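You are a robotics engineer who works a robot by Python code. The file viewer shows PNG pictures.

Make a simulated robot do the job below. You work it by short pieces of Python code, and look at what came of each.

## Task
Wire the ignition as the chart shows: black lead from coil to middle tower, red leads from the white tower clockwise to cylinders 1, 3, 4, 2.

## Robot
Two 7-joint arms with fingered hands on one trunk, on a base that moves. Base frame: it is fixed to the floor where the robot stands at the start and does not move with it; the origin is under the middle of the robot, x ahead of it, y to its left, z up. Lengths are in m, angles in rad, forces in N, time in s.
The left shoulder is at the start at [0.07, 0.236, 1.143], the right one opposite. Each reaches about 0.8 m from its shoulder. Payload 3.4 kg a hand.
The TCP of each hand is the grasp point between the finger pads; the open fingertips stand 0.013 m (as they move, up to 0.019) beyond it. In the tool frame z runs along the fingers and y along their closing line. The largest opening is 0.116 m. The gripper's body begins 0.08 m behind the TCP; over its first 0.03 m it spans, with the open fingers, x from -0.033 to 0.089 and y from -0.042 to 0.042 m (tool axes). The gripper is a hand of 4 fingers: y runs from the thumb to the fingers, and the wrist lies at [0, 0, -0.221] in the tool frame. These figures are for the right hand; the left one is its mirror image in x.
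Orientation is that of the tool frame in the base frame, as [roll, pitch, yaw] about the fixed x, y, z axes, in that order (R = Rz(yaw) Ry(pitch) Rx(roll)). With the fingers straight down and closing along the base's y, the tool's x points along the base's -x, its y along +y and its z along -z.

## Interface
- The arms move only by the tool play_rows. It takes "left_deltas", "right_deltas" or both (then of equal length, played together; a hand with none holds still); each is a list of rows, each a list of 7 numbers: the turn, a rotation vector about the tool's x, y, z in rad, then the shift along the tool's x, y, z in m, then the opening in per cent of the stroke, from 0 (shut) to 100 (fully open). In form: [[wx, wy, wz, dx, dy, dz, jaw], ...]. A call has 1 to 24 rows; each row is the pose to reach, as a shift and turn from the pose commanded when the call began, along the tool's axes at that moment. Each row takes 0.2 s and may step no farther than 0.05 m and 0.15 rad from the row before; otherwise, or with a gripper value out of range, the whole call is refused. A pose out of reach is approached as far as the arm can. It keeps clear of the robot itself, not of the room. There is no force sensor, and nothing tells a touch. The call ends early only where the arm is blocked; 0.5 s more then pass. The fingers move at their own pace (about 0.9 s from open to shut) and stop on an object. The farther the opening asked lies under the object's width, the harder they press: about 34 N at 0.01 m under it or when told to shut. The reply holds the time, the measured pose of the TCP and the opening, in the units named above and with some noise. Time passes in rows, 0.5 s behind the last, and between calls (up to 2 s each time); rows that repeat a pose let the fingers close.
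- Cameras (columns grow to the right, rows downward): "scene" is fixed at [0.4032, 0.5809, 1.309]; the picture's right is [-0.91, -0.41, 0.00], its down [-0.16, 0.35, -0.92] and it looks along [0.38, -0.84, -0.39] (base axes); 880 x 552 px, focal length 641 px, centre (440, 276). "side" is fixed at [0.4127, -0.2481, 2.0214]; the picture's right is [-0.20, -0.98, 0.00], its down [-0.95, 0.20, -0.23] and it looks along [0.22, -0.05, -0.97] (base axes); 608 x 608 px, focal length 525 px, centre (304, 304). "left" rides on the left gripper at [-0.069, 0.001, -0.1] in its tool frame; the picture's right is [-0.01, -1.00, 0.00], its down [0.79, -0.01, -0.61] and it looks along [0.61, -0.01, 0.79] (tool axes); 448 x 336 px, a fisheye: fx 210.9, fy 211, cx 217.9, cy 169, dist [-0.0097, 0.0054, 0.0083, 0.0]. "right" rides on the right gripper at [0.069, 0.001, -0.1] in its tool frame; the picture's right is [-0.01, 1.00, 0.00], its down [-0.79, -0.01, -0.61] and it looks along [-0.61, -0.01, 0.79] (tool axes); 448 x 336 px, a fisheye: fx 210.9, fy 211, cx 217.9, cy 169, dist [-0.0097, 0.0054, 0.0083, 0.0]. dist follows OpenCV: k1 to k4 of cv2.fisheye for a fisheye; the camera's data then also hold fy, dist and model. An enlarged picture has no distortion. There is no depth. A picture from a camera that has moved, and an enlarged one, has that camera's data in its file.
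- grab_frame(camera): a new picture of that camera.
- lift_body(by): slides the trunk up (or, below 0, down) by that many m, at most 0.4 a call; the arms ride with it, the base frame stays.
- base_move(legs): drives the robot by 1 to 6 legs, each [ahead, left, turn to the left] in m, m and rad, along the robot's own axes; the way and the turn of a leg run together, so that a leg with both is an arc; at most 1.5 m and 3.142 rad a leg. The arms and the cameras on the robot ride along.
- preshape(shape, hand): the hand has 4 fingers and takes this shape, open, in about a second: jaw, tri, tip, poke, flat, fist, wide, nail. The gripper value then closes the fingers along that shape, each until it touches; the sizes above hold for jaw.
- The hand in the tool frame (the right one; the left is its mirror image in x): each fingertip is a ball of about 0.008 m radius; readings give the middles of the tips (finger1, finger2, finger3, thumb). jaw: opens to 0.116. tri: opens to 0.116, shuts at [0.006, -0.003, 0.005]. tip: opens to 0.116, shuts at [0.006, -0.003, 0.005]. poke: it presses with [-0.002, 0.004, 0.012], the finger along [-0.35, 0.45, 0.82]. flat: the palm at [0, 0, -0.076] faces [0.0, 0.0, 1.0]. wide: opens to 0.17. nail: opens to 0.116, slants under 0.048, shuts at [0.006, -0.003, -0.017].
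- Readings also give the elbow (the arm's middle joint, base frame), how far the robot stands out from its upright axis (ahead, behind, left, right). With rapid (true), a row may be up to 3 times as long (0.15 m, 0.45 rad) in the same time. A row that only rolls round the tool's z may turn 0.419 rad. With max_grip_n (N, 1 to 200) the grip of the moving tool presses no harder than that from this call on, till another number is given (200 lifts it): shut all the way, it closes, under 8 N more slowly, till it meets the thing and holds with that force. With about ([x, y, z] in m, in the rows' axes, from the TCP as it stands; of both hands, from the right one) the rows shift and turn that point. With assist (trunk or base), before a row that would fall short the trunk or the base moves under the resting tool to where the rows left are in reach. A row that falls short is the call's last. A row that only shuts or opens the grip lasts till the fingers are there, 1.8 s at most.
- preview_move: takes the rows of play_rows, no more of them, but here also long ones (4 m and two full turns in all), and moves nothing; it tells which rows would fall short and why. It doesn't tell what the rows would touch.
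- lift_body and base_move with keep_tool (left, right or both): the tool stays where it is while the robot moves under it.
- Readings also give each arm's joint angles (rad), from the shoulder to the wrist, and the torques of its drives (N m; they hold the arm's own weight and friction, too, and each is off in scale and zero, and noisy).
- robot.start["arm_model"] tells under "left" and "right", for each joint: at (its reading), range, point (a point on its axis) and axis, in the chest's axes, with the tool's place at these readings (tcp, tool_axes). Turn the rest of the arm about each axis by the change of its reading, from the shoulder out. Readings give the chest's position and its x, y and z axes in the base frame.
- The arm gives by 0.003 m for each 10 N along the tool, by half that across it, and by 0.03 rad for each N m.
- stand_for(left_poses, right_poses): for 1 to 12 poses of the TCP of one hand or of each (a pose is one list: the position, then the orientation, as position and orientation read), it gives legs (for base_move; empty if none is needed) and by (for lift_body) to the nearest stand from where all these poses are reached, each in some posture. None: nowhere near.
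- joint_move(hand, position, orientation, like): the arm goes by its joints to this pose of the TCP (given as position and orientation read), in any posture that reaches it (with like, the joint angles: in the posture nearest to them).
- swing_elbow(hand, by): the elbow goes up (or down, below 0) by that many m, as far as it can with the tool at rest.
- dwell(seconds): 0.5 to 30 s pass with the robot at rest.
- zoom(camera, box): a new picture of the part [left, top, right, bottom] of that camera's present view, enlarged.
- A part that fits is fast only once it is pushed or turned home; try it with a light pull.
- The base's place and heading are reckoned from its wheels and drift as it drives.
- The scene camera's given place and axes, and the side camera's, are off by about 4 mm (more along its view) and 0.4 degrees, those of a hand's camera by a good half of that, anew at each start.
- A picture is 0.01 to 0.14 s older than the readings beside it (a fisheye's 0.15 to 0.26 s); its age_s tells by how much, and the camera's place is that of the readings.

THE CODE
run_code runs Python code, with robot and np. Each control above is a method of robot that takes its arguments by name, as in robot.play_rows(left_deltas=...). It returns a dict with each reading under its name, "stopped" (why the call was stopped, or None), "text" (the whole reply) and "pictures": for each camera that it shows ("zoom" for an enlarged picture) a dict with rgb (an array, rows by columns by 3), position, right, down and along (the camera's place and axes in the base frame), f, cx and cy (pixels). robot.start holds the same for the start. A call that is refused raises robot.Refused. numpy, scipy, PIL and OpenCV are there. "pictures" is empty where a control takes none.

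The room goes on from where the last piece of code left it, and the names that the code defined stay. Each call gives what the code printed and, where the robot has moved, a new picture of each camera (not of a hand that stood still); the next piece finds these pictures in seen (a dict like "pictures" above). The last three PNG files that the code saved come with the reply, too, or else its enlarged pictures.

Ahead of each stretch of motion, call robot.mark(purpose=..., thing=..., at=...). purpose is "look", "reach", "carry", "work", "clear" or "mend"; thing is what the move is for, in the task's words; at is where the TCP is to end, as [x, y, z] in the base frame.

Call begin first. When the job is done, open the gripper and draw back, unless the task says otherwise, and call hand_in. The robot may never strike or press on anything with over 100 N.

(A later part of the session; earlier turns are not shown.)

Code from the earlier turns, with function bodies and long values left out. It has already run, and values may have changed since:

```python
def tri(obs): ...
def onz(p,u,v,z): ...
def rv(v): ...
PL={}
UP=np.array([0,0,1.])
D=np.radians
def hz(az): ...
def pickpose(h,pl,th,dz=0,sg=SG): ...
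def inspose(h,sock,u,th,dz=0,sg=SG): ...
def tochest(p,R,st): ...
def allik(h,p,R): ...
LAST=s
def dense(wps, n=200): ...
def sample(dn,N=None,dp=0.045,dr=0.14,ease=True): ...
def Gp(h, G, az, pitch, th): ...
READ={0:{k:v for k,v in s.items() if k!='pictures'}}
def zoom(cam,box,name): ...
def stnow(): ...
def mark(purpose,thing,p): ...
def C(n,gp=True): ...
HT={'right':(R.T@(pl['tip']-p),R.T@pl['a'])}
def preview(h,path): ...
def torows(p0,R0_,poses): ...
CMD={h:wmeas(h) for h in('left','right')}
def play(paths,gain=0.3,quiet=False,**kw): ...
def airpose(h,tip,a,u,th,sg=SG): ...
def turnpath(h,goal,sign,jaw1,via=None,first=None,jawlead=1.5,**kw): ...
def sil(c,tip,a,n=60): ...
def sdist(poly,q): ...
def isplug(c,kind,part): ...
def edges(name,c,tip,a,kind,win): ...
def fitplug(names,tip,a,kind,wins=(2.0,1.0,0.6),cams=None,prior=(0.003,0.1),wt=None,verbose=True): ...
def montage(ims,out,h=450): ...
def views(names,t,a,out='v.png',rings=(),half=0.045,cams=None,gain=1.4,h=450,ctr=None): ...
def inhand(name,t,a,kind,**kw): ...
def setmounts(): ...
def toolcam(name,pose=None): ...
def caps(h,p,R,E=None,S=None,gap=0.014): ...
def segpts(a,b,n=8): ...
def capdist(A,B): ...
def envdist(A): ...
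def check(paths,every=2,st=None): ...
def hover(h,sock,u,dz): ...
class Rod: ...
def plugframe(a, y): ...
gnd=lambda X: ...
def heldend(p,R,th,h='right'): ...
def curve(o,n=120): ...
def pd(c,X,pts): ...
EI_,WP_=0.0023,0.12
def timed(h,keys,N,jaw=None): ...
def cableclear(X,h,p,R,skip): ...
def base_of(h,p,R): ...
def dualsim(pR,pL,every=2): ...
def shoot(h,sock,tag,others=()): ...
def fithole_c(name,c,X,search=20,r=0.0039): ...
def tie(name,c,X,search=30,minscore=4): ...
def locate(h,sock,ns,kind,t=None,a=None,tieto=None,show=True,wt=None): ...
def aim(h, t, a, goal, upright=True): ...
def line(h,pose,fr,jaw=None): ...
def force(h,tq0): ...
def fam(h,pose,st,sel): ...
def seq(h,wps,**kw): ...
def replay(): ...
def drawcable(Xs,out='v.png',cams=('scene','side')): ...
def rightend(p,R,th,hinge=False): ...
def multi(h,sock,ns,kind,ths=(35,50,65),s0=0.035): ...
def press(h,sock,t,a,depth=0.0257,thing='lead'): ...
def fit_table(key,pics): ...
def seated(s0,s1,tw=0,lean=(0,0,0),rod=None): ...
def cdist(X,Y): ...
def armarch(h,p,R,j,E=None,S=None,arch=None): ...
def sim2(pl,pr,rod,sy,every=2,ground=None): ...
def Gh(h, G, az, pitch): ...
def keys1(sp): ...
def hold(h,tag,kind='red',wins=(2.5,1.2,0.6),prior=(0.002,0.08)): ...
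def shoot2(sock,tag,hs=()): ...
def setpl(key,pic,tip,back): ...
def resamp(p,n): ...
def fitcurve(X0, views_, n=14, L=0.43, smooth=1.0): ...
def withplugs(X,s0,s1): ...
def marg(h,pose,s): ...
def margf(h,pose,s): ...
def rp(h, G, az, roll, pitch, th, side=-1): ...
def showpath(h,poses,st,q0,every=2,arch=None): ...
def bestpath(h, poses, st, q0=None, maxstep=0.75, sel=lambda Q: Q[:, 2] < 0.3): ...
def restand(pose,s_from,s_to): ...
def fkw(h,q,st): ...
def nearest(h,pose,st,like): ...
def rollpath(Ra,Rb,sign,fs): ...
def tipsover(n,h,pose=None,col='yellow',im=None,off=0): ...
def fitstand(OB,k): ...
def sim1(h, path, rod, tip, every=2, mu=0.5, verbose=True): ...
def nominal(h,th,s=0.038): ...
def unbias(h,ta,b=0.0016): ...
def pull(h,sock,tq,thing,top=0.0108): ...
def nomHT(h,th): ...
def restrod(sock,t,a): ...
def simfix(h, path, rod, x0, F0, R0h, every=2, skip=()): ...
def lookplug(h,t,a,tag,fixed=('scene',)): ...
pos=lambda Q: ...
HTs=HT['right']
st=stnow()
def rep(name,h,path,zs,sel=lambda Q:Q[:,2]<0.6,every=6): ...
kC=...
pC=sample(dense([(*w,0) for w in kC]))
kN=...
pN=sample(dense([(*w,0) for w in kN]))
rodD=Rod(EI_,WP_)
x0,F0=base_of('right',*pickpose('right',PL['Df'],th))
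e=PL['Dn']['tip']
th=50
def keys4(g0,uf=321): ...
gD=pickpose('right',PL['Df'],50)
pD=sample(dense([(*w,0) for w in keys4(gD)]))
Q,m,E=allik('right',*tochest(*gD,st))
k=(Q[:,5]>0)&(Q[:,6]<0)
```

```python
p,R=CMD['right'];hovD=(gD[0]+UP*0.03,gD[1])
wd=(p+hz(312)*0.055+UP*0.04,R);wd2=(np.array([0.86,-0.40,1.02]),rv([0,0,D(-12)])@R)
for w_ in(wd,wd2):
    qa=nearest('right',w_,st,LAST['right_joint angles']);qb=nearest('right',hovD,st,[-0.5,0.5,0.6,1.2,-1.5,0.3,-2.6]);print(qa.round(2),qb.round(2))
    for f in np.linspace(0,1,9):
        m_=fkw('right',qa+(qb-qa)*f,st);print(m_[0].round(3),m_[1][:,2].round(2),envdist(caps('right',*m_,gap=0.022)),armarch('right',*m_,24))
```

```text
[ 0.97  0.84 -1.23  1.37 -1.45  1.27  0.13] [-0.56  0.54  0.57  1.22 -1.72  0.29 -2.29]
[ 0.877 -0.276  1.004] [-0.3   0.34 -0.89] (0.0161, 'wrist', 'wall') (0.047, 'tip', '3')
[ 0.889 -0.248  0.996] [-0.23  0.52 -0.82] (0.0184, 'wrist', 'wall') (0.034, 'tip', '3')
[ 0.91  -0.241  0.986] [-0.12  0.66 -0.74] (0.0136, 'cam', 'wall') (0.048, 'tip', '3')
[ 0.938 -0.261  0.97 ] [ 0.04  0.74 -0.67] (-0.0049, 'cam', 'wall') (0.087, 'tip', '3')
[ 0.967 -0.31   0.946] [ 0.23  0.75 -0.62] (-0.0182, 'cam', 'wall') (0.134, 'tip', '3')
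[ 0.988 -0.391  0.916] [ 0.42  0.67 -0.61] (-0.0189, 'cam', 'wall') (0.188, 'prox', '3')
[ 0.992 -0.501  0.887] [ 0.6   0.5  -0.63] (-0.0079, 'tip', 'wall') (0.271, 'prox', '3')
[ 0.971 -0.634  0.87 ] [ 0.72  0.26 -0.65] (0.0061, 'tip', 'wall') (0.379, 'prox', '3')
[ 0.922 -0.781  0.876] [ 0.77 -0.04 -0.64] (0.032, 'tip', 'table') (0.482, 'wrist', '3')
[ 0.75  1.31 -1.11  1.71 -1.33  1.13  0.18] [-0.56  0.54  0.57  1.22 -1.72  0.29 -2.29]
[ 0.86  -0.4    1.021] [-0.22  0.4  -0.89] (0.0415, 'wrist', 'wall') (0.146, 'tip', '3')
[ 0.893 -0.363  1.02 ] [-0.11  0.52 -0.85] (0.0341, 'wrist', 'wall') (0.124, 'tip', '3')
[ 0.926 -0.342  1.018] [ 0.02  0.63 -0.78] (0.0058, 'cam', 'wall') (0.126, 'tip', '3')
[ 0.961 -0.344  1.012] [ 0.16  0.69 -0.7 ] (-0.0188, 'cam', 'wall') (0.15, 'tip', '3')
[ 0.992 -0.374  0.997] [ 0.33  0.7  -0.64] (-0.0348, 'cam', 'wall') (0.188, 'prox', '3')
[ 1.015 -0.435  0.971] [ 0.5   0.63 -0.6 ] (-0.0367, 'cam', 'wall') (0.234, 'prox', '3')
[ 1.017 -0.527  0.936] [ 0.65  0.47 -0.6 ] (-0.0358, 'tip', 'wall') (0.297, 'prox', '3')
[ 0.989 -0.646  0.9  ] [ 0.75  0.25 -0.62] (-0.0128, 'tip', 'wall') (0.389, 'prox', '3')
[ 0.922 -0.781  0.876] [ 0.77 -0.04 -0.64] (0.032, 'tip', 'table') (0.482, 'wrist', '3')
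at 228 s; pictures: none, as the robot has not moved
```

```python
HT['right']=nomHT('right',50);K4=keys4(gD);HT['right']=HTs
wd=(p+hz(305)*0.045+UP*0.035,rv([0,0,D(-3)])@R)
outw=[(p+hz(312)*0.018+UP*0.01,R,20),(*wd,23),(*rp('right',[0.825,-0.43,1.01],35,90,68,55),25),(*rp('right',[0.84,-0.58,0.975],20,70,20,50),25),(*rp('right',[0.88,-0.70,0.92],6,32,0,50),25),(*rp('right',[0.908,-0.775,0.875],-2,3,0,50),25),(*hovD,25)]
po=[(p,R,20)]+sample(dense([(p,R,20)]+outw));print(len(po))
o=showpath('right',po,st,LAST['right_joint angles'],every=3)
rep('out','right',po,(1.373,),sel=lambda Q:(Q[:,2]<1.6)&(Q[:,0]<2)&(Q[:,5]>0),every=4)
both=[po[i] for i in np.linspace(2,len(po)-1,11).round().astype(int)]+[(*gD,25)]+[pD[i] for i in np.linspace(2,len(pD)-1,12).round().astype(int)]
print(robot.preview_move(right_deltas=torows(*CMD['right'],both))['text'])
```

```text
23
0 [ 0.84  -0.235  0.963] ([0.9, 0.7, -1.2, 1.4, -1.6, 1.2, 0.2], 0.82, 0.03, [0.75, -0.56, 1.24]) (-0.001, 'tip', 'plugC3') (0.011, 'tip', '3')
3 [ 0.858 -0.325  1.001] ([0.9, 1.1, -1.2, 1.6, -1.4, 1.0, 0.1], 0.87, 0.22, [0.73, -0.66, 1.29]) (0.0405, 'tip', 'cover') (0.073, 'tip', '3')
6 [ 0.838 -0.453  1.004] ([1.4, 1.6, -2.1, 1.8, -0.8, 0.7, -0.7], 0.48, 0.5, [0.65, -0.74, 1.36]) (0.0929, 'cam', 'wall') (0.194, 'tip', '3')
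9 [ 0.844 -0.531  0.994] ([1.2, 1.8, -2.1, 1.8, -0.1, 0.6, -1.8], 0.47, 0.41, [0.61, -0.76, 1.37]) (0.0971, 'cam', 'wall') (0.273, 'tip', '3')
12 [ 0.856 -0.598  0.977] ([1.3, 1.7, -2.5, 1.5, 0.6, 0.9, -2.8], 0.07, 0.28, [0.63, -0.75, 1.36]) (0.0989, 'cam', 'wall') (0.341, 'tip', '3')
15 [ 0.874 -0.664  0.955] ([2.3, 2.5, -2.5, 1.4, -0.9, 0.8, -2.2], 0.04, 0.09, [0.48, -0.73, 1.23]) (0.0978, 'prox', 'table') (0.368, 'upper', '3')
18 [ 0.895 -0.725  0.928] ([2.3, 2.5, -2.5, 1.4, -0.9, 0.5, -2.5], 0.02, 0.1, [0.48, -0.72, 1.22]) (0.0752, 'tip', 'wall') (0.368, 'upper', '3')
21 [ 0.916 -0.776  0.893] ([0.9, 1.4, -2.4, 1.3, -1.1, -0.7, -1.3], 0.14, 1.46, [0.67, -0.72, 1.33]) (0.0473, 'tip', 'table') (0.368, 'upper', '3')
22 [ 0.92  -0.781  0.874] ([0.7, 1.4, -2.2, 1.2, -1.0, -0.7, -1.4], 0.33, 0.2, [0.68, -0.72, 1.31]) (0.0301, 'tip', 'table') (0.368, 'upper', '3')
out 1.373 cost 46 min margin 0.53 max step 0.30 [[0.6, 0.6, -0.8, 1.4, -1.8, 1.4, 0.2], [0.0, 0.9, -0.1, 1.8, -1.7, 1.4, -0.0], [-0.6, 0.6, 0.6, 1.8, -1.6, 1.3, -0.8], [-0.5, 0.4, 0.9, 1.5, -1.5, 1.4, -1.7], [-0.5, 0.3, 1.0, 1.4, -1.6, 1.2, -2.2], [-0.5, 0.3, 0.9, 1.4, -1.8, 0.7, -2.3], [-0.4, 0.4, 0.8, 1.2, -1.9, 0.5, -2.4]]
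every row is in reach
right fingertips at the last pose, as now bent (base frame): [[0.698, -0.243, 0.99], [0.67, -0.232, 1.015], [0.685, -0.212, 1.015], [0.703, -0.238, 0.991]]
at 228 s; pictures: scene, side
```

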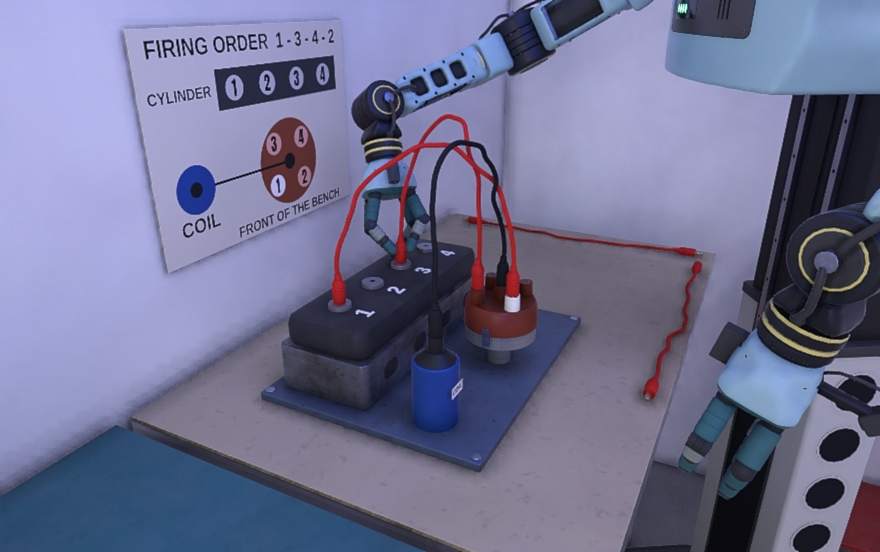

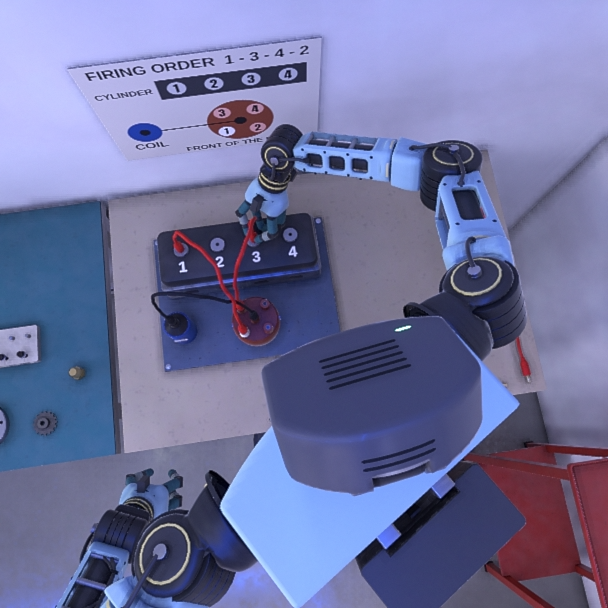

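```python
mark('reach','red lead for cylinder 4',gD[0])
r=play({'right':po+[po[-1]]},gain=0.5)
print(robot.preview_move(right_deltas=torows(*CMD['right'],[(*gD,25)]+pD[2:]))['text'][:300])
t1,a1=lookplug('right',PL['Df']['tip'],PL['Df']['a'],'D0',('scene','side'))
```

```text
err [-0.0019 -0.0012  0.0009] [ 0.0005  0.0016 -0.0026]
right t 235.2 p [ 0.9186 -0.7821  0.8752] rpy [-3.141  -0.871  -0.0509] gap 0.0281 q [-0.534  0.483  0.635  1.241 -1.805  0.346 -2.286] tq [-0.07, 6.91, 5.29, 3.71, 0.12, -0.38, 0.03] chest z 1.3736
  tips [[0.019, 0.0221, 0.0043], [-0.0184, 0.0219, 0.0058], [-0.0194, -0.0232, 0.0048], [0.019, -0.0224, 0.0047]]
every row is in reach
right fingertips at the last pose, as now bent (base frame): [[0.687, -0.255, 0.989], [0.664, -0.237, 1.013], [0.692, -0.202, 1.013], [0.715, -0.22, 0.988]]
plug tip [ 0.9533 -0.7838  0.8258] axis [ 0.9996 -0.0262 -0.0122] n {'rD0': 156} med 0.35
hand cam: plug - expected [ 0.0028 -0.0023  0.0017]
at 235 s; pictures: scene, right, side, v1.png, v2.png
```

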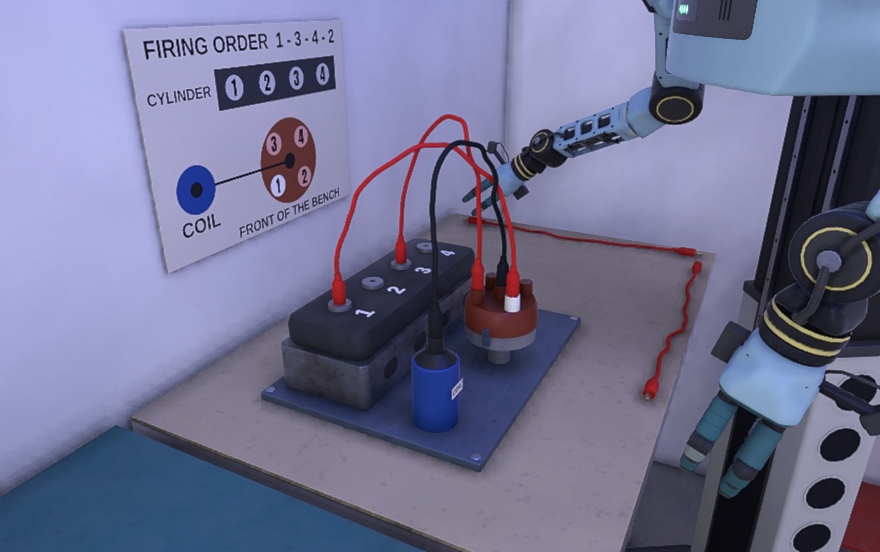

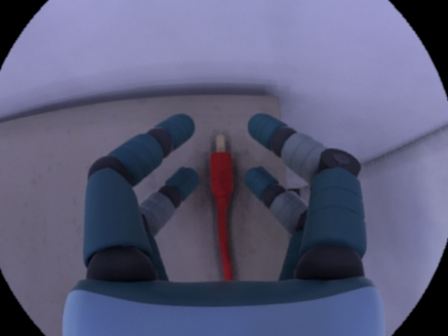

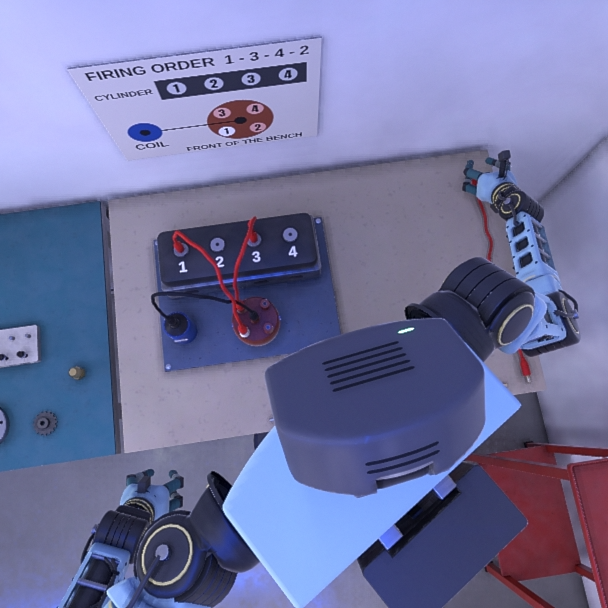

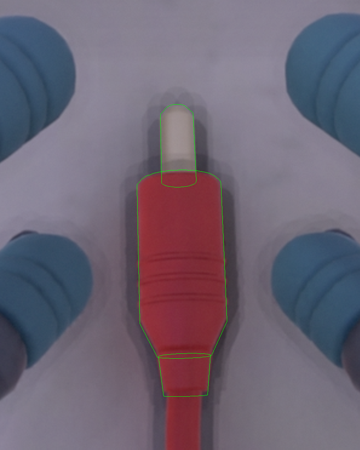

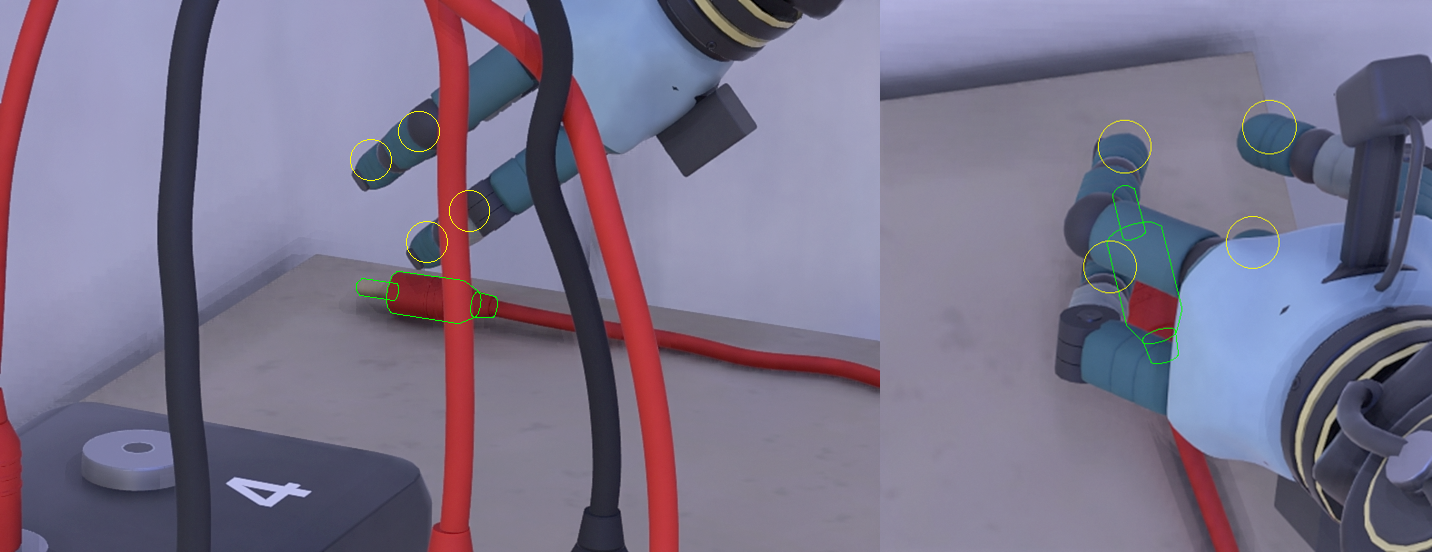

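```python
gD2=pickpose('right',dict(tip=PL['Df']['tip']+[0.0028,-0.0022,0.0017],a=hz(-2.2)),50)
r=play({'right':line('right',gD2,[0.3,0.7,1,1])+[(*gD2,0)]},gain=0)
HT['right']=nominal('right',50,0.038);hr=hold('right','D1',wins=(2,1.2,0.6),prior=(0.002,0.05))
```

```text
err [0.0002 0.0007 0.0002] [ 0.0024  0.0016 -0.0027]
right t 238.2 p [ 0.9235 -0.7826  0.8462] rpy [-3.138  -0.871  -0.0439] gap 0.0041 q [-0.408  0.478  0.63   1.052 -1.59   0.358 -2.608] tq [-2.17, 6.05, 3.39, 1.67, -0.14, -0.11, 0.06] chest z 1.3737
  tips [[0.0193, 0.0052, 0.0029], [-0.019, 0.0129, 0.0042], [-0.0195, -0.0137, 0.0045], [0.0191, -0.0039, 0.0024]]
plug tip [0.0018 0.0002 0.0359] axis [ 0.6277 -0.0043  0.7784] n {'rD1': 95} med 0.4
grip s 0.0212 toward camera -0.0032 lateral 0.0004 theta 51.1
at 238 s; pictures: scene, right, side, right_v.png
```

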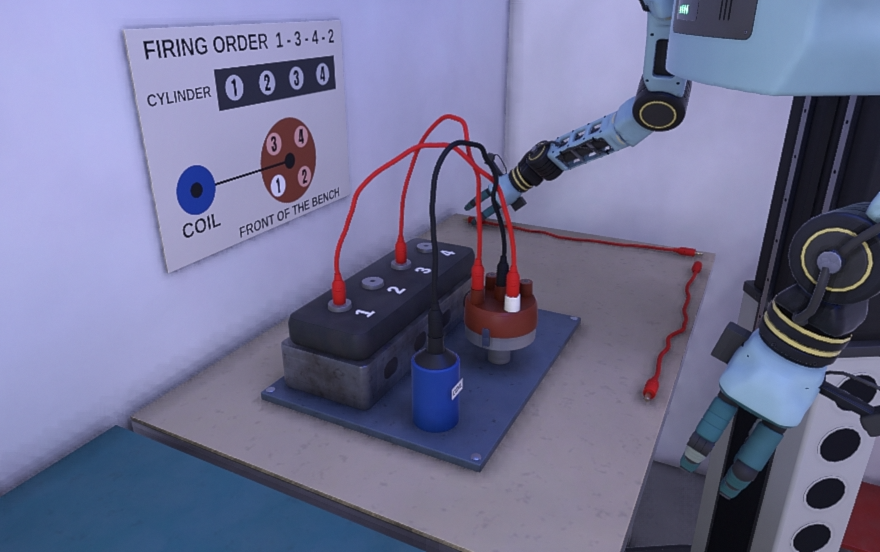

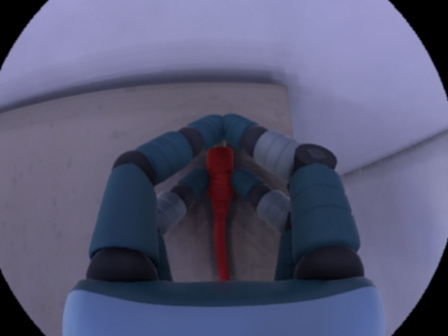

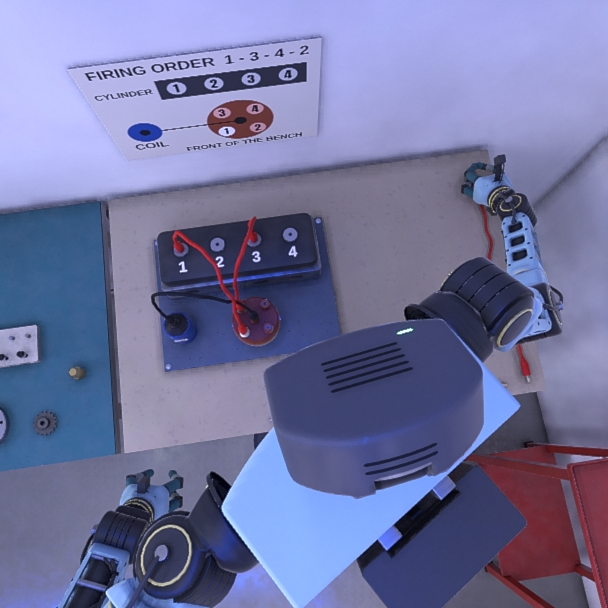

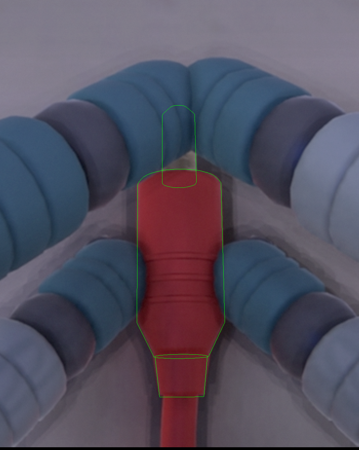

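```python
HT['right']=unbias('right',hr);th=51
K4=[rp('right',[0.905,-0.74,0.865],3,6,-8,th),rp('right',[0.882,-0.65,0.93],15,50,-8,th),rp('right',[0.84,-0.55,0.985],28,87,20,th),rp('right',[0.775,-0.435,1.012],43,90,56,th),rp('right',[0.712,-0.305,1.02],51,90,84,th),hover('right','T4',322,0.028)]
pD=seq('right',[(*w,0) for w in K4],dr=0.145,dp=0.047);print(len(pD))
rodD=Rod(EI_,WP_);x0,F0=base_of('right',*CMD['right']);e=PL['Dn']['tip'];rodD.init([x0,(x0+e)/2+[0,0.01,0],e],F0)
oo=sim1('right',pD,rodD,e,every=2)
print([envdist(caps('right',*q[:2]))[0] for q in pD]);print([armarch('right',*q)[0] for q in pD]);preview('right',pD)
```

```text
24
0 pivot 0.011 tip [ 0.409 -0.768  0.826] az 190 pitch -1 apex [ 0.89 -0.77  0.84] {'K': 0.571, '1': 0.596, '3': 0.554} (0.033, 'tip')
2 pivot 0.017 tip [ 0.409 -0.768  0.826] az 198 pitch -1 apex [ 0.88 -0.72  0.88] {'K': 0.544, '1': 0.57, '3': 0.505} (0.033, 'tip')
4 pivot 0.018 tip [ 0.407 -0.769  0.826] az 189 pitch -1 apex [ 0.87 -0.69  0.9 ] {'K': 0.535, '1': 0.567, '3': 0.471} (0.032, 'tip')
6 pivot 0.016 tip [ 0.413 -0.767  0.826] az 192 pitch -1 apex [ 0.86 -0.66  0.92] {'K': 0.51, '1': 0.543, '3': 0.442} (0.031, 'tip')
8 pivot 0.015 tip [ 0.415 -0.767  0.825] az 197 pitch -0 apex [ 0.85 -0.63  0.94] {'K': 0.475, '1': 0.508, '3': 0.406} (0.031, 'tip')
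10 pivot 0.011 tip [ 0.423 -0.764  0.825] az 202 pitch -0 apex [ 0.83 -0.6   0.97] {'K': 0.439, '1': 0.473, '3': 0.371} (0.03, 'tip')
12 pivot 0.004 tip [ 0.433 -0.759  0.825] az 206 pitch 0 apex [ 0.81 -0.57  0.99] {'K': 0.401, '1': 0.434, '3': 0.335} (0.029, 'tip')
14 pivot 0.003 tip [ 0.445 -0.752  0.825] az 213 pitch 7 apex [ 0.77 -0.54  1.02] {'K': 0.355, '1': 0.384, '3': 0.293} (0.029, 'tip')
16 pivot 0.001 tip [ 0.465 -0.735  0.825] az 221 pitch 15 apex [ 0.74 -0.5   1.04] {'K': 0.298, '1': 0.325, '3': 0.242} (0.028, 'tip')
18 pivot -0.002 tip [ 0.494 -0.703  0.825] az 231 pitch 25 apex [ 0.71 -0.44  1.06] {'K': 0.23, '1': 0.254, '3': 0.186} (0.028, 'prox')
20 pivot -0.008 tip [ 0.528 -0.648  0.825] az 241 pitch 33 apex [ 0.69 -0.37  1.08] {'K': 0.146, '1': 0.168, '3': 0.134} (0.023, 'prox')
22 pivot -0.018 tip [ 0.556 -0.582  0.825] az 250 pitch 34 apex [ 0.67 -0.29  1.08] {'K': 0.054, '1': 0.079, '3': 0.06} (0.016, 'prox')
23 pivot -0.019 tip [ 0.563 -0.561  0.825] az 251 pitch 35 apex [ 0.66 -0.27  1.08] {'K': 0.033, '1': 0.059, '3': 0.04} (0.017, 'prox')
[0.0168, 0.0383, 0.0511, 0.0617, 0.0668, 0.0698, 0.0726, 0.0775, 0.0855, 0.0917, 0.0894, 0.0892, 0.0916, 0.095, 0.1003, 0.1076, 0.1162, 0.1001, 0.0764, 0.0576, 0.0508, 0.0532, 0.0464, 0.0303]
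[0.486, 0.469, 0.451, 0.438, 0.429, 0.421, 0.414, 0.404, 0.39, 0.373, 0.356, 0.338, 0.319, 0.298, 0.274, 0.249, 0.22, 0.187, 0.149, 0.111, 0.078, 0.059, 0.026, 0.02]
every row is in reach
right fingertips at the last pose, as now bent (base frame): [[0.699, -0.244, 0.987], [0.671, -0.232, 1.011], [0.686, -0.21, 1.01], [0.705, -0.237, 0.988]]
at 238 s; pictures: scene, side
```

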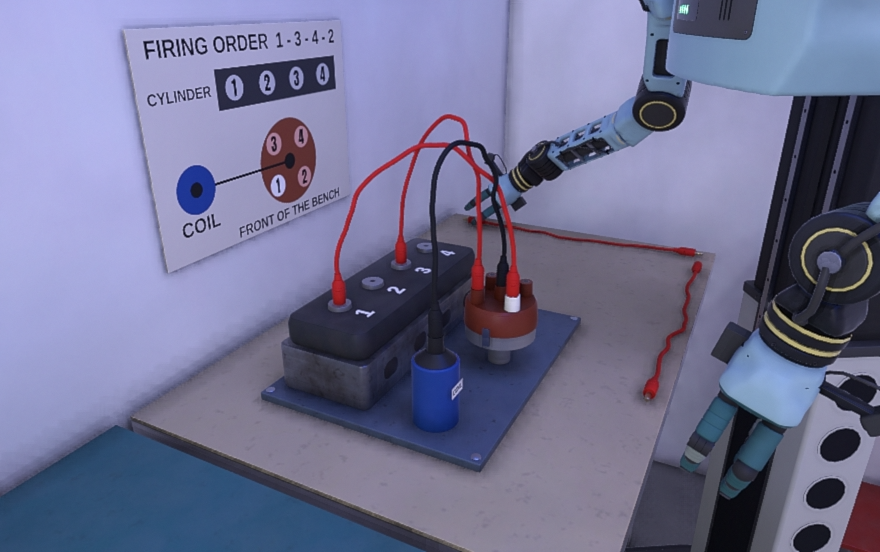

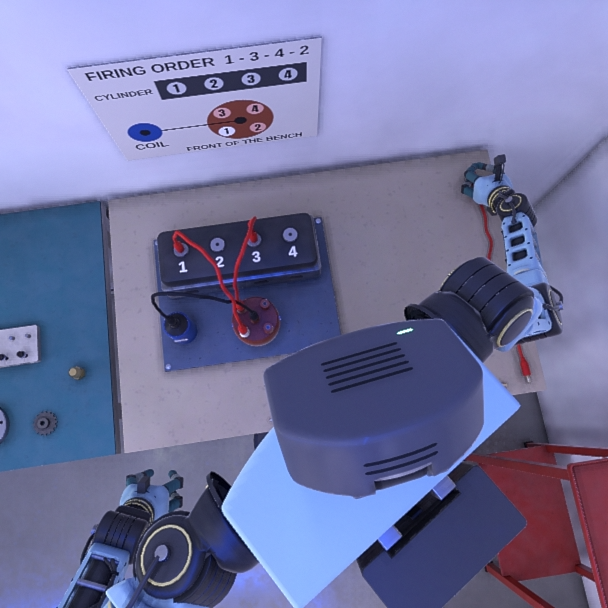

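```python
K4[-2]=rp('right',[0.712,-0.305,1.02],55,90,84,th);K4[-1]=hover('right','T4',324,0.028)
pD=seq('right',[(*w,0) for w in K4],dr=0.145,dp=0.047);print(len(pD))
mark('carry','red lead for cylinder 4',pD[-1][0]);r=play({'right':pD},gain=0.4)
ns=shoot('right','T4','T40');t4,a4=locate('right','T4',ns,'red')
```

```text
24
err [-0.0006  0.0006  0.0001] [ 0.0002 -0.0009  0.0029]
right t 243.7 p [ 0.6938 -0.2298  1.0043] rpy [ 3.137   0.678  -0.6249] gap 0.0 q [ 0.391  0.667 -0.735  1.822 -1.738  1.468  0.267] tq [9.66, 1.67, 5.95, 3.88, 0.33, -0.16, 0.0] chest z 1.3748
  tips [[0.0195, 0.0059, 0.0044], [-0.0186, 0.0034, 0.0043], [-0.0187, -0.0055, 0.0035], [0.0181, -0.0033, 0.0025]]
rT40 hole score 7.4 shift [ 0.0014 -0.0002 -0.0019]
plug tip [ 0.6794 -0.2192  0.9737] axis [ 0.0004  0.0001 -1.    ] n {'cT40': 0, 'sT40': 0, 'rT40': 0} med 0.0
tip - hole (mm) [ 1.1  0.1 26.1] tilt deg [0. 0.]
at 244 s; pictures: scene, right, side, v.png
```

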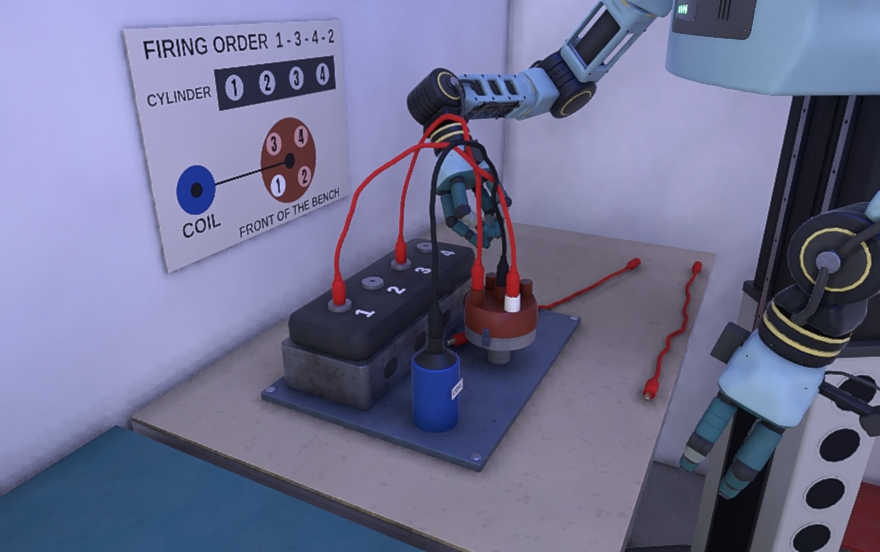

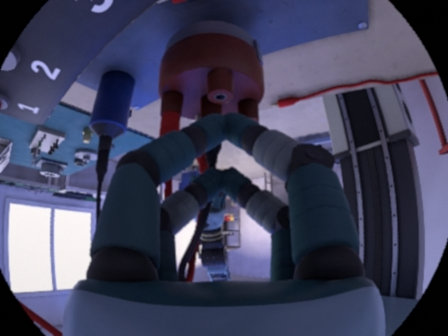

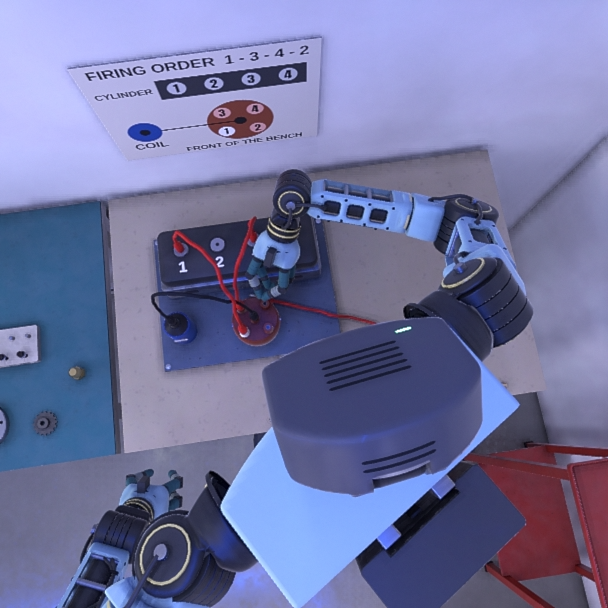

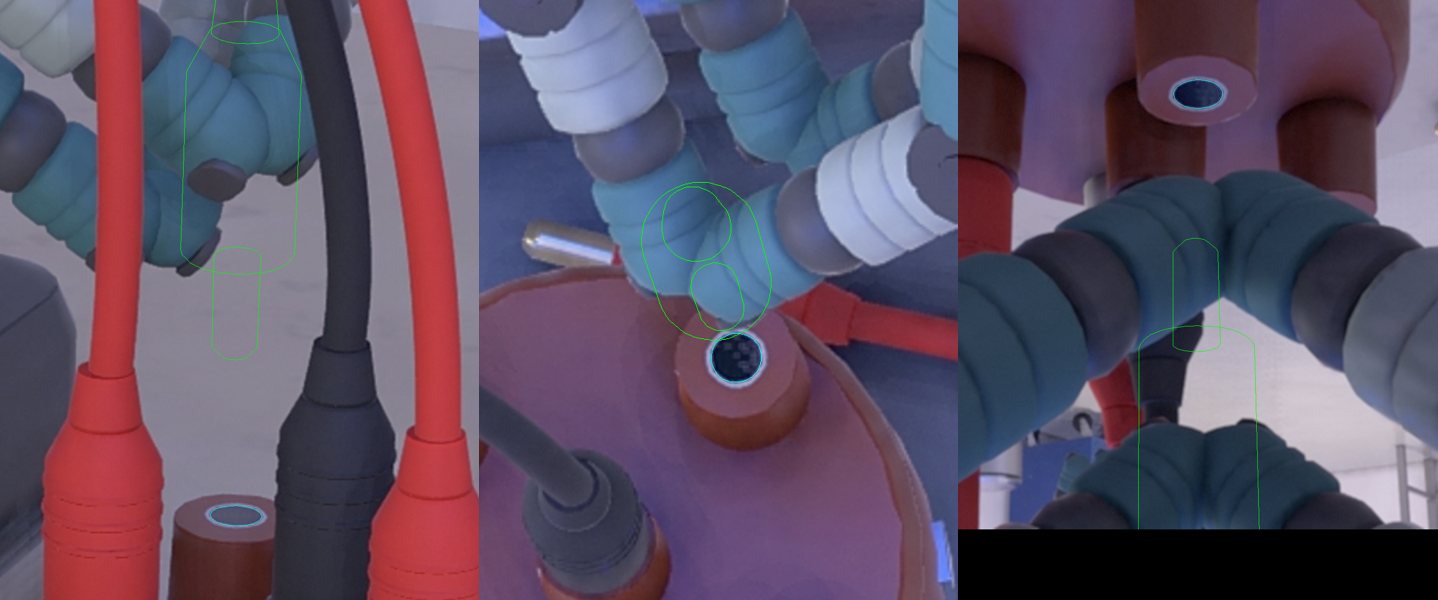

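```python
zoom('scene',[430,230,720,412],'cDrop');zoom('scene',[590,230,700,299],'cDn2');zoom('side',[225,255,385,415],'sDrop')
```

```text
at 244 s; pictures: cDrop.png, cDn2.png, sDrop.png
```

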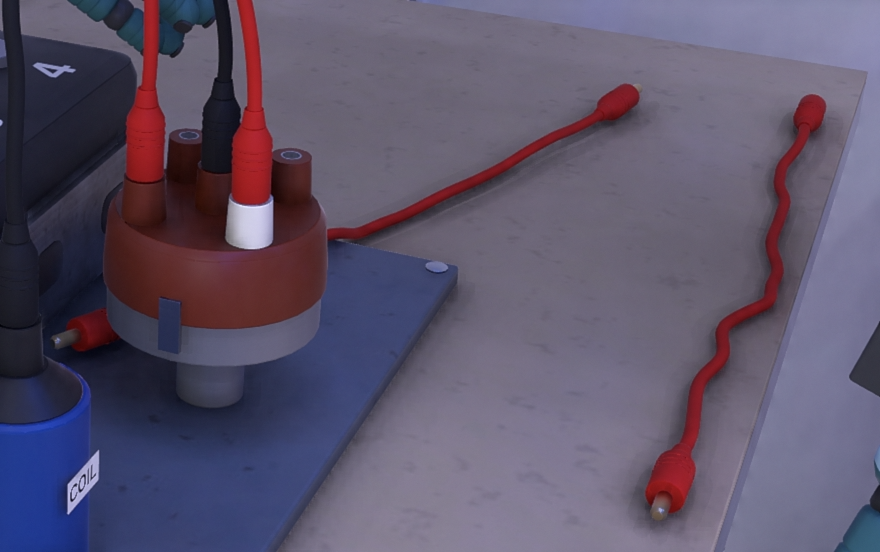

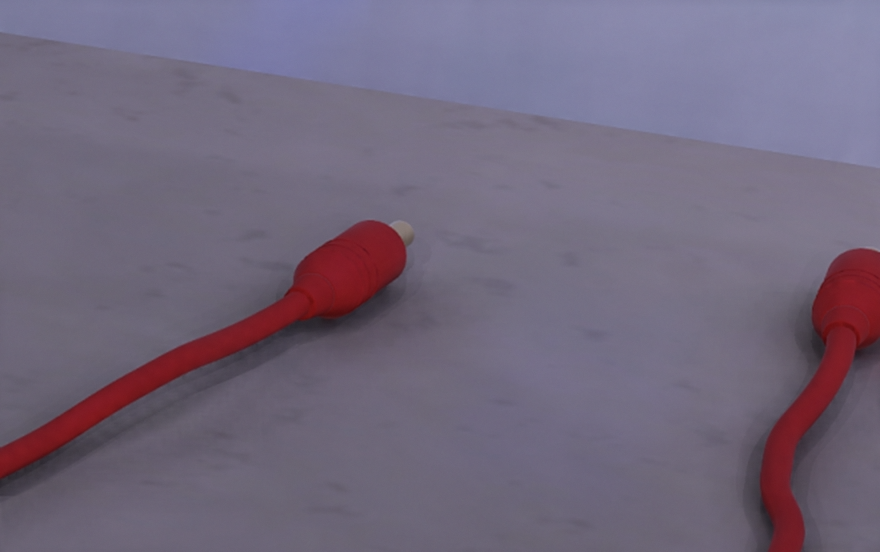

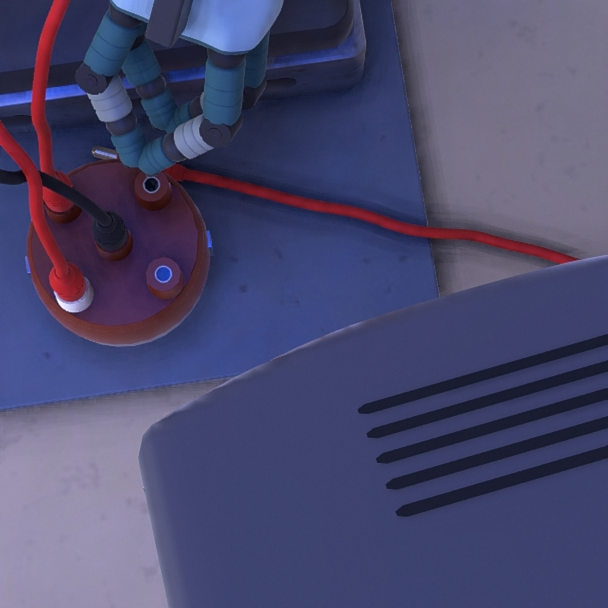

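```python
setpl('Dn','cDn2',(404,231),(297,302))
c=C('sDrop');tf=onz(c,93,152,0.839);bf=onz(c,185,176,0.839);af=(tf-bf)/np.linalg.norm(tf-bf);print(tf,bf,np.linalg.norm(tf-bf),np.degrees(np.arctan2(af[1],af[0])))
print([onz(c,*uv,z).round(3).tolist() for uv,z in(((300,205),0.834),((425,232),0.834),((570,261),0.822))])
print('plate right edge',onz(c,392,10,0.83).round(3),onz(c,437,295,0.83).round(3),'engine front',onz(c,365,80,0.83).round(3),onz(c,0,135,0.83).round(3))
for k in (READ[max(READ)-2],READ[max(READ)-1],READ[max(READ)]): print(k['time'],k['right_finger_gap'],k['text'][-300:].replace('\n',' | '))
```

```text
plug tip [ 0.5241 -0.6869  0.8261] axis [-0.2865 -0.9578  0.0222] n {'cDn2': 93} med 0.34
Dn [ 0.0001 -0.0002 -0.0004] -106.7 -106.3
Dn {'tip': array([ 0.5238, -0.6845,  0.8265]), 'a': array([-0.2865, -0.9581,  0.    ]), 'az': np.float64(-106.65128454672244)}
[ 0.7323 -0.185   0.839 ] [ 0.7063 -0.2373  0.839 ] 0.05837574243811559 63.56392920448633
[[0.676, -0.303, 0.834], [0.644, -0.374, 0.834], [0.611, -0.458, 0.822]]
plate right edge [ 0.788 -0.384  0.83 ] [ 0.605 -0.373  0.83 ] engine front [ 0.747 -0.358  0.83 ] [ 0.757 -0.13   0.83 ]
235.2 0.0281 urn about the tool's z of: [6.283, -2.269] | trunk travel left (down, up): [-0.88, 0.06] | robot x, y, heading: [0.3462, -0.3338, 0.509] | stands out: [0.329, 0.263, 0.576, 0.716] | chest position: [0.3468, -0.3339, 1.3736] | chest axes: [[0.8745, 0.485, -0.0001], [-0.485, 0.8745, 0.0001], [0.0001, 0.0, 1.0]]
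238.2 0.0041 bout the tool's z of: [6.283, -0.349] | trunk travel left (down, up): [-0.88, 0.06] | robot x, y, heading: [0.3462, -0.3338, 0.509] | stands out: [0.321, 0.263, 0.577, 0.713] | chest position: [0.3467, -0.3344, 1.3737] | chest axes: [[0.8745, 0.485, -0.0002], [-0.485, 0.8745, -0.0007], [-0.0001, 0.0007, 1.0]]
243.7 0.0 bout the tool's z of: [2.967, -3.142] | trunk travel left (down, up): [-0.88, 0.06] | robot x, y, heading: [0.3462, -0.3338, 0.509] | stands out: [0.474, 0.263, 0.577, 0.467] | chest position: [0.3473, -0.3333, 1.3748] | chest axes: [[0.8745, 0.4851, -0.0012], [-0.4851, 0.8745, -0.0005], [0.0008, 0.001, 1.0]]
at 244 s; pictures: none, as the robot has not moved
```

```python
GN=PL['Dn']['tip']-0.038*PL['Dn']['a'];print(GN)
def chestclear(h,q,E,W):
    # forearm and elbow against a box for the chest (chest frame)
    pts=segpts(E,W,8);d=np.c_[pts[:,0]-0.16,np.abs(pts[:,1])-0.15,-0.13-pts[:,2]];return (np.linalg.norm(np.maximum(d,0),axis=1)+np.minimum(d.max(1),0)).min()-0.055
def marg2(h,pose,s,sel=lambda Q:Q[:,2]<0.3,ret=False):
    p,R=tochest(*pose,s);Q,m,E=allik(h,p,R)
    if not len(m): return -1
    W=p-0.221*R[:,2];k=np.where(sel(Q))[0];k=k[np.argsort(-m[k])]
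    for i in k[:40]:
        if chestclear(h,Q[i],E[i],W)>0.01: return (round(float(m[i]),2),Q[i].round(1).tolist()) if ret else float(m[i])
    return -1
neg=lambda Q:(Q[:,2]<0.3)&(Q[:,5]<0);pos=lambda Q:(Q[:,2]<0.3)&(Q[:,5]>0)
JD={'pDn':('right',Gp('right',GN,253,0,62),pos),'Dn2':('right',Gp('right',GN+hz(250)*0.12+UP*0.01,250,0,62),pos),'pDf':('left',Gp('left',[0.668,-0.329,0.839],68,0,42),neg),
'T4':('left',inspose('left','T4',253,42,0),neg),'C4':('right',inspose('right','C4',320,62,0),pos),'T2':('left',inspose('left','T2',210,42,0),neg),'C2':('right',inspose('right','C2',333,62,0),pos),'pCl':('left',pickpose('left',PL['Cl'],42),neg),'pCr':('right',pickpose('right',PL['Cr'],62),pos)}
print(list(JD))
for b in[(0.34,-0.33,28),(0.38,-0.38,20),(0.40,-0.42,15),(0.40,-0.45,5),(0.38,-0.48,10),(0.36,-0.48,-5),(0.42,-0.40,10),(0.42,-0.46,20)]:
    for z in(1.25,1.31,1.373):
        print(b,z,' '.join('%5.2f'%marg2(h,ps,(b[0],b[1],D(b[2]),z),sel) for h,ps,sel in JD.values()))
```

```text
[ 0.5347 -0.6481  0.8265]
['pDn', 'Dn2', 'pDf', 'T4', 'C4', 'T2', 'C2', 'pCl', 'pCr']
(0.34, -0.33, 28) 1.25  0.23  0.27 -1.00 -1.00  0.74 -1.00  0.68  0.16  0.17
(0.34, -0.33, 28) 1.31  0.36  0.49 -1.00 -1.00  0.82  0.46  0.71  0.29  0.25
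(0.34, -0.33, 28) 1.373  0.44  0.55 -1.00  0.01  0.90  0.54  0.57  0.32  0.35
(0.38, -0.38, 20) 1.25  0.23  0.22  0.04 -1.00  0.80 -1.00  0.34  0.25  0.13
(0.38, -0.38, 20) 1.31  0.27  0.32  0.11  0.14  0.83  0.21 -1.00  0.31  0.19
(0.38, -0.38, 20) 1.373  0.33  0.44  0.08  0.16  0.90  0.40 -1.00  0.43  0.27
(0.4, -0.42, 15) 1.25  0.22  0.18  0.16 -1.00  0.81 -1.00 -1.00  0.21  0.13
(0.4, -0.42, 15) 1.31  0.24  0.24  0.18  0.24  0.83  0.07 -1.00  0.29  0.16
(0.4, -0.42, 15) 1.373  0.29  0.35  0.25  0.25  0.77  0.28 -1.00  0.41  0.23
(0.4, -0.45, 5) 1.25  0.20  0.16  0.28  0.23  0.46 -1.00 -1.00  0.14  0.09
(0.4, -0.45, 5) 1.31  0.21  0.22  0.26  0.23  0.41 -1.00 -1.00  0.23  0.13
(0.4, -0.45, 5) 1.373  0.24  0.27  0.29  0.30  0.30  0.20 -1.00  0.35  0.27
(0.38, -0.48, 10) 1.25  0.23  0.20  0.28  0.27  0.45 -1.00 -1.00  0.14  0.14
(0.38, -0.48, 10) 1.31  0.24  0.24  0.27  0.24  0.39 -1.00 -1.00  0.29  0.14
(0.38, -0.48, 10) 1.373  0.27  0.30  0.31  0.33  0.24  0.19 -1.00  0.41  0.19
(0.36, -0.48, -5) 1.25  0.20  0.15  0.25  0.13 -1.00 -1.00 -1.00  0.11  0.09
(0.36, -0.48, -5) 1.31  0.17  0.18  0.29  0.25 -1.00 -1.00 -1.00  0.21  0.21
(0.36, -0.48, -5) 1.373  0.19  0.23  0.32  0.31 -1.00  0.15 -1.00  0.34  0.23
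(0.42, -0.4, 10) 1.25  0.20  0.13  0.14 -1.00  0.81 -1.00 -1.00  0.16  0.07
(0.42, -0.4, 10) 1.31  0.23  0.23  0.17  0.22  0.79  0.08 -1.00  0.23  0.10
(0.42, -0.4, 10) 1.373  0.28  0.33  0.24  0.24  0.73  0.29 -1.00  0.36  0.24
(0.42, -0.46, 20) 1.25  0.29  0.24  0.18 -1.00  0.83 -1.00 -1.00  0.18  0.14
(0.42, -0.46, 20) 1.31  0.29  0.28  0.22  0.26  0.87 -1.00 -1.00  0.30  0.21
(0.42, -0.46, 20) 1.373  0.32  0.36  0.29  0.33  0.80  0.22 -1.00  0.42  0.25
at 244 s; pictures: none, as the robot has not moved
```

```python
zoom('scene',[640,230,880,381],'cCol');zoom('right',[305,60,445,200],'rCol')
```

```text
at 244 s; pictures: cCol.png, rCol.png
```

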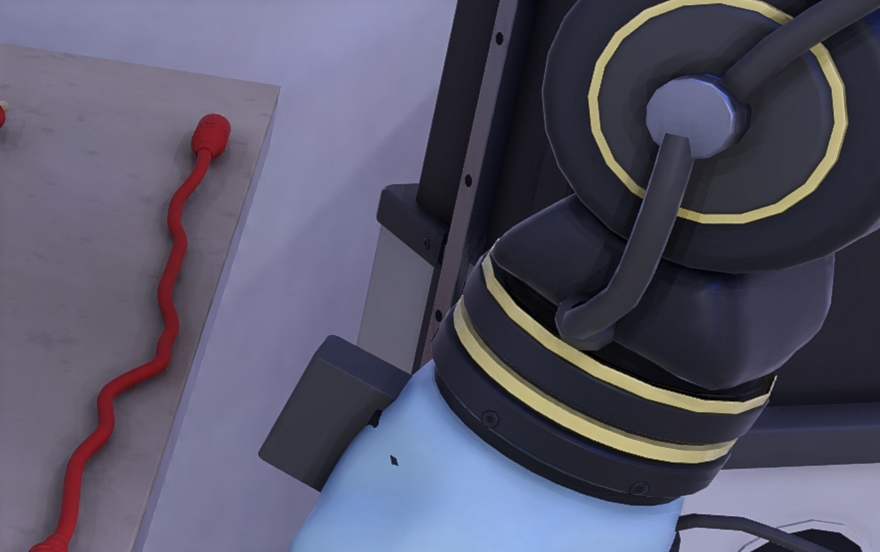

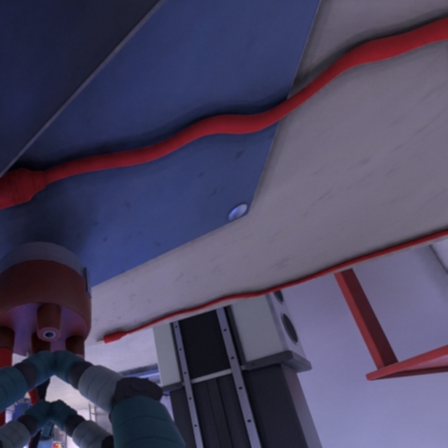

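```python
X,e=tri([(C('cCol'),380,222),(C('rCol'),288,349)]);st=stnow();loc=rv([0,0,-st[2]])@(X-[st[0],st[1],0]);print(X,e,loc)
def colclear(b):
    pts=[rv([0,0,D(b[2])])@np.array([loc[0]+0.005,y,0])+[b[0],b[1],0] for y in(-abs(loc[1]),abs(loc[1]))]
    return min(0.3856+0.056*(p[1]+0.8057)-p[0] for p in pts)
res=[]
for bx in(0.36,0.38,0.40,0.42):
  for by in(-0.40,-0.43,-0.46,-0.49):
    for hd in(5,12,20,28):
        b=(bx,by,hd)
        if colclear(b)<0.03: continue
        ms=[marg2(JD[k][0],JD[k][1],(bx,by,D(hd),1.373),JD[k][2]) for k in('pDn','Dn2','pDf','T4','C4','pCl','pCr')];res.append((min(ms[:5]),b,np.round(ms,2).tolist(),round(colclear(b),3)))
for x in sorted(res,reverse=True)[:10]: print(x)
```

```text
[ 0.3423 -0.4482  0.8885] [0.0004, 0.0004] [-0.0569 -0.1034  0.8885]
(0.32045290200484966, (0.36, -0.49, 20), [0.32, 0.36, 0.33, 0.32, 0.55, 0.41, 0.23], np.float64(0.05))
(0.3181749431054928, (0.38, -0.49, 20), [0.33, 0.36, 0.33, 0.32, 0.61, 0.43, 0.23], np.float64(0.03))
(0.3022583495180855, (0.36, -0.49, 28), [0.38, 0.41, 0.32, 0.3, 0.84, 0.38, 0.28], np.float64(0.034))
(0.2858661326473977, (0.38, -0.46, 20), [0.32, 0.36, 0.3, 0.29, 0.74, 0.43, 0.25], np.float64(0.032))
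(0.27909022430853625, (0.38, -0.49, 12), [0.28, 0.31, 0.32, 0.34, 0.28, 0.41, 0.19], np.float64(0.046))
(0.2725220910287329, (0.38, -0.46, 12), [0.27, 0.3, 0.3, 0.29, 0.45, 0.4, 0.23], np.float64(0.048))
(0.27233148200308754, (0.36, -0.46, 12), [0.28, 0.3, 0.32, 0.27, 0.36, 0.42, 0.23], np.float64(0.068))
(0.2718288433446459, (0.36, -0.46, 20), [0.32, 0.37, 0.3, 0.27, 0.69, 0.41, 0.25], np.float64(0.052))
(0.25986592194720703, (0.4, -0.43, 5), [0.26, 0.29, 0.29, 0.27, 0.4, 0.35, 0.27], np.float64(0.043))
(0.24860783224530048, (0.36, -0.43, 12), [0.29, 0.32, 0.27, 0.25, 0.51, 0.42, 0.27], np.float64(0.07))
at 244 s; pictures: none, as the robot has not moved
```

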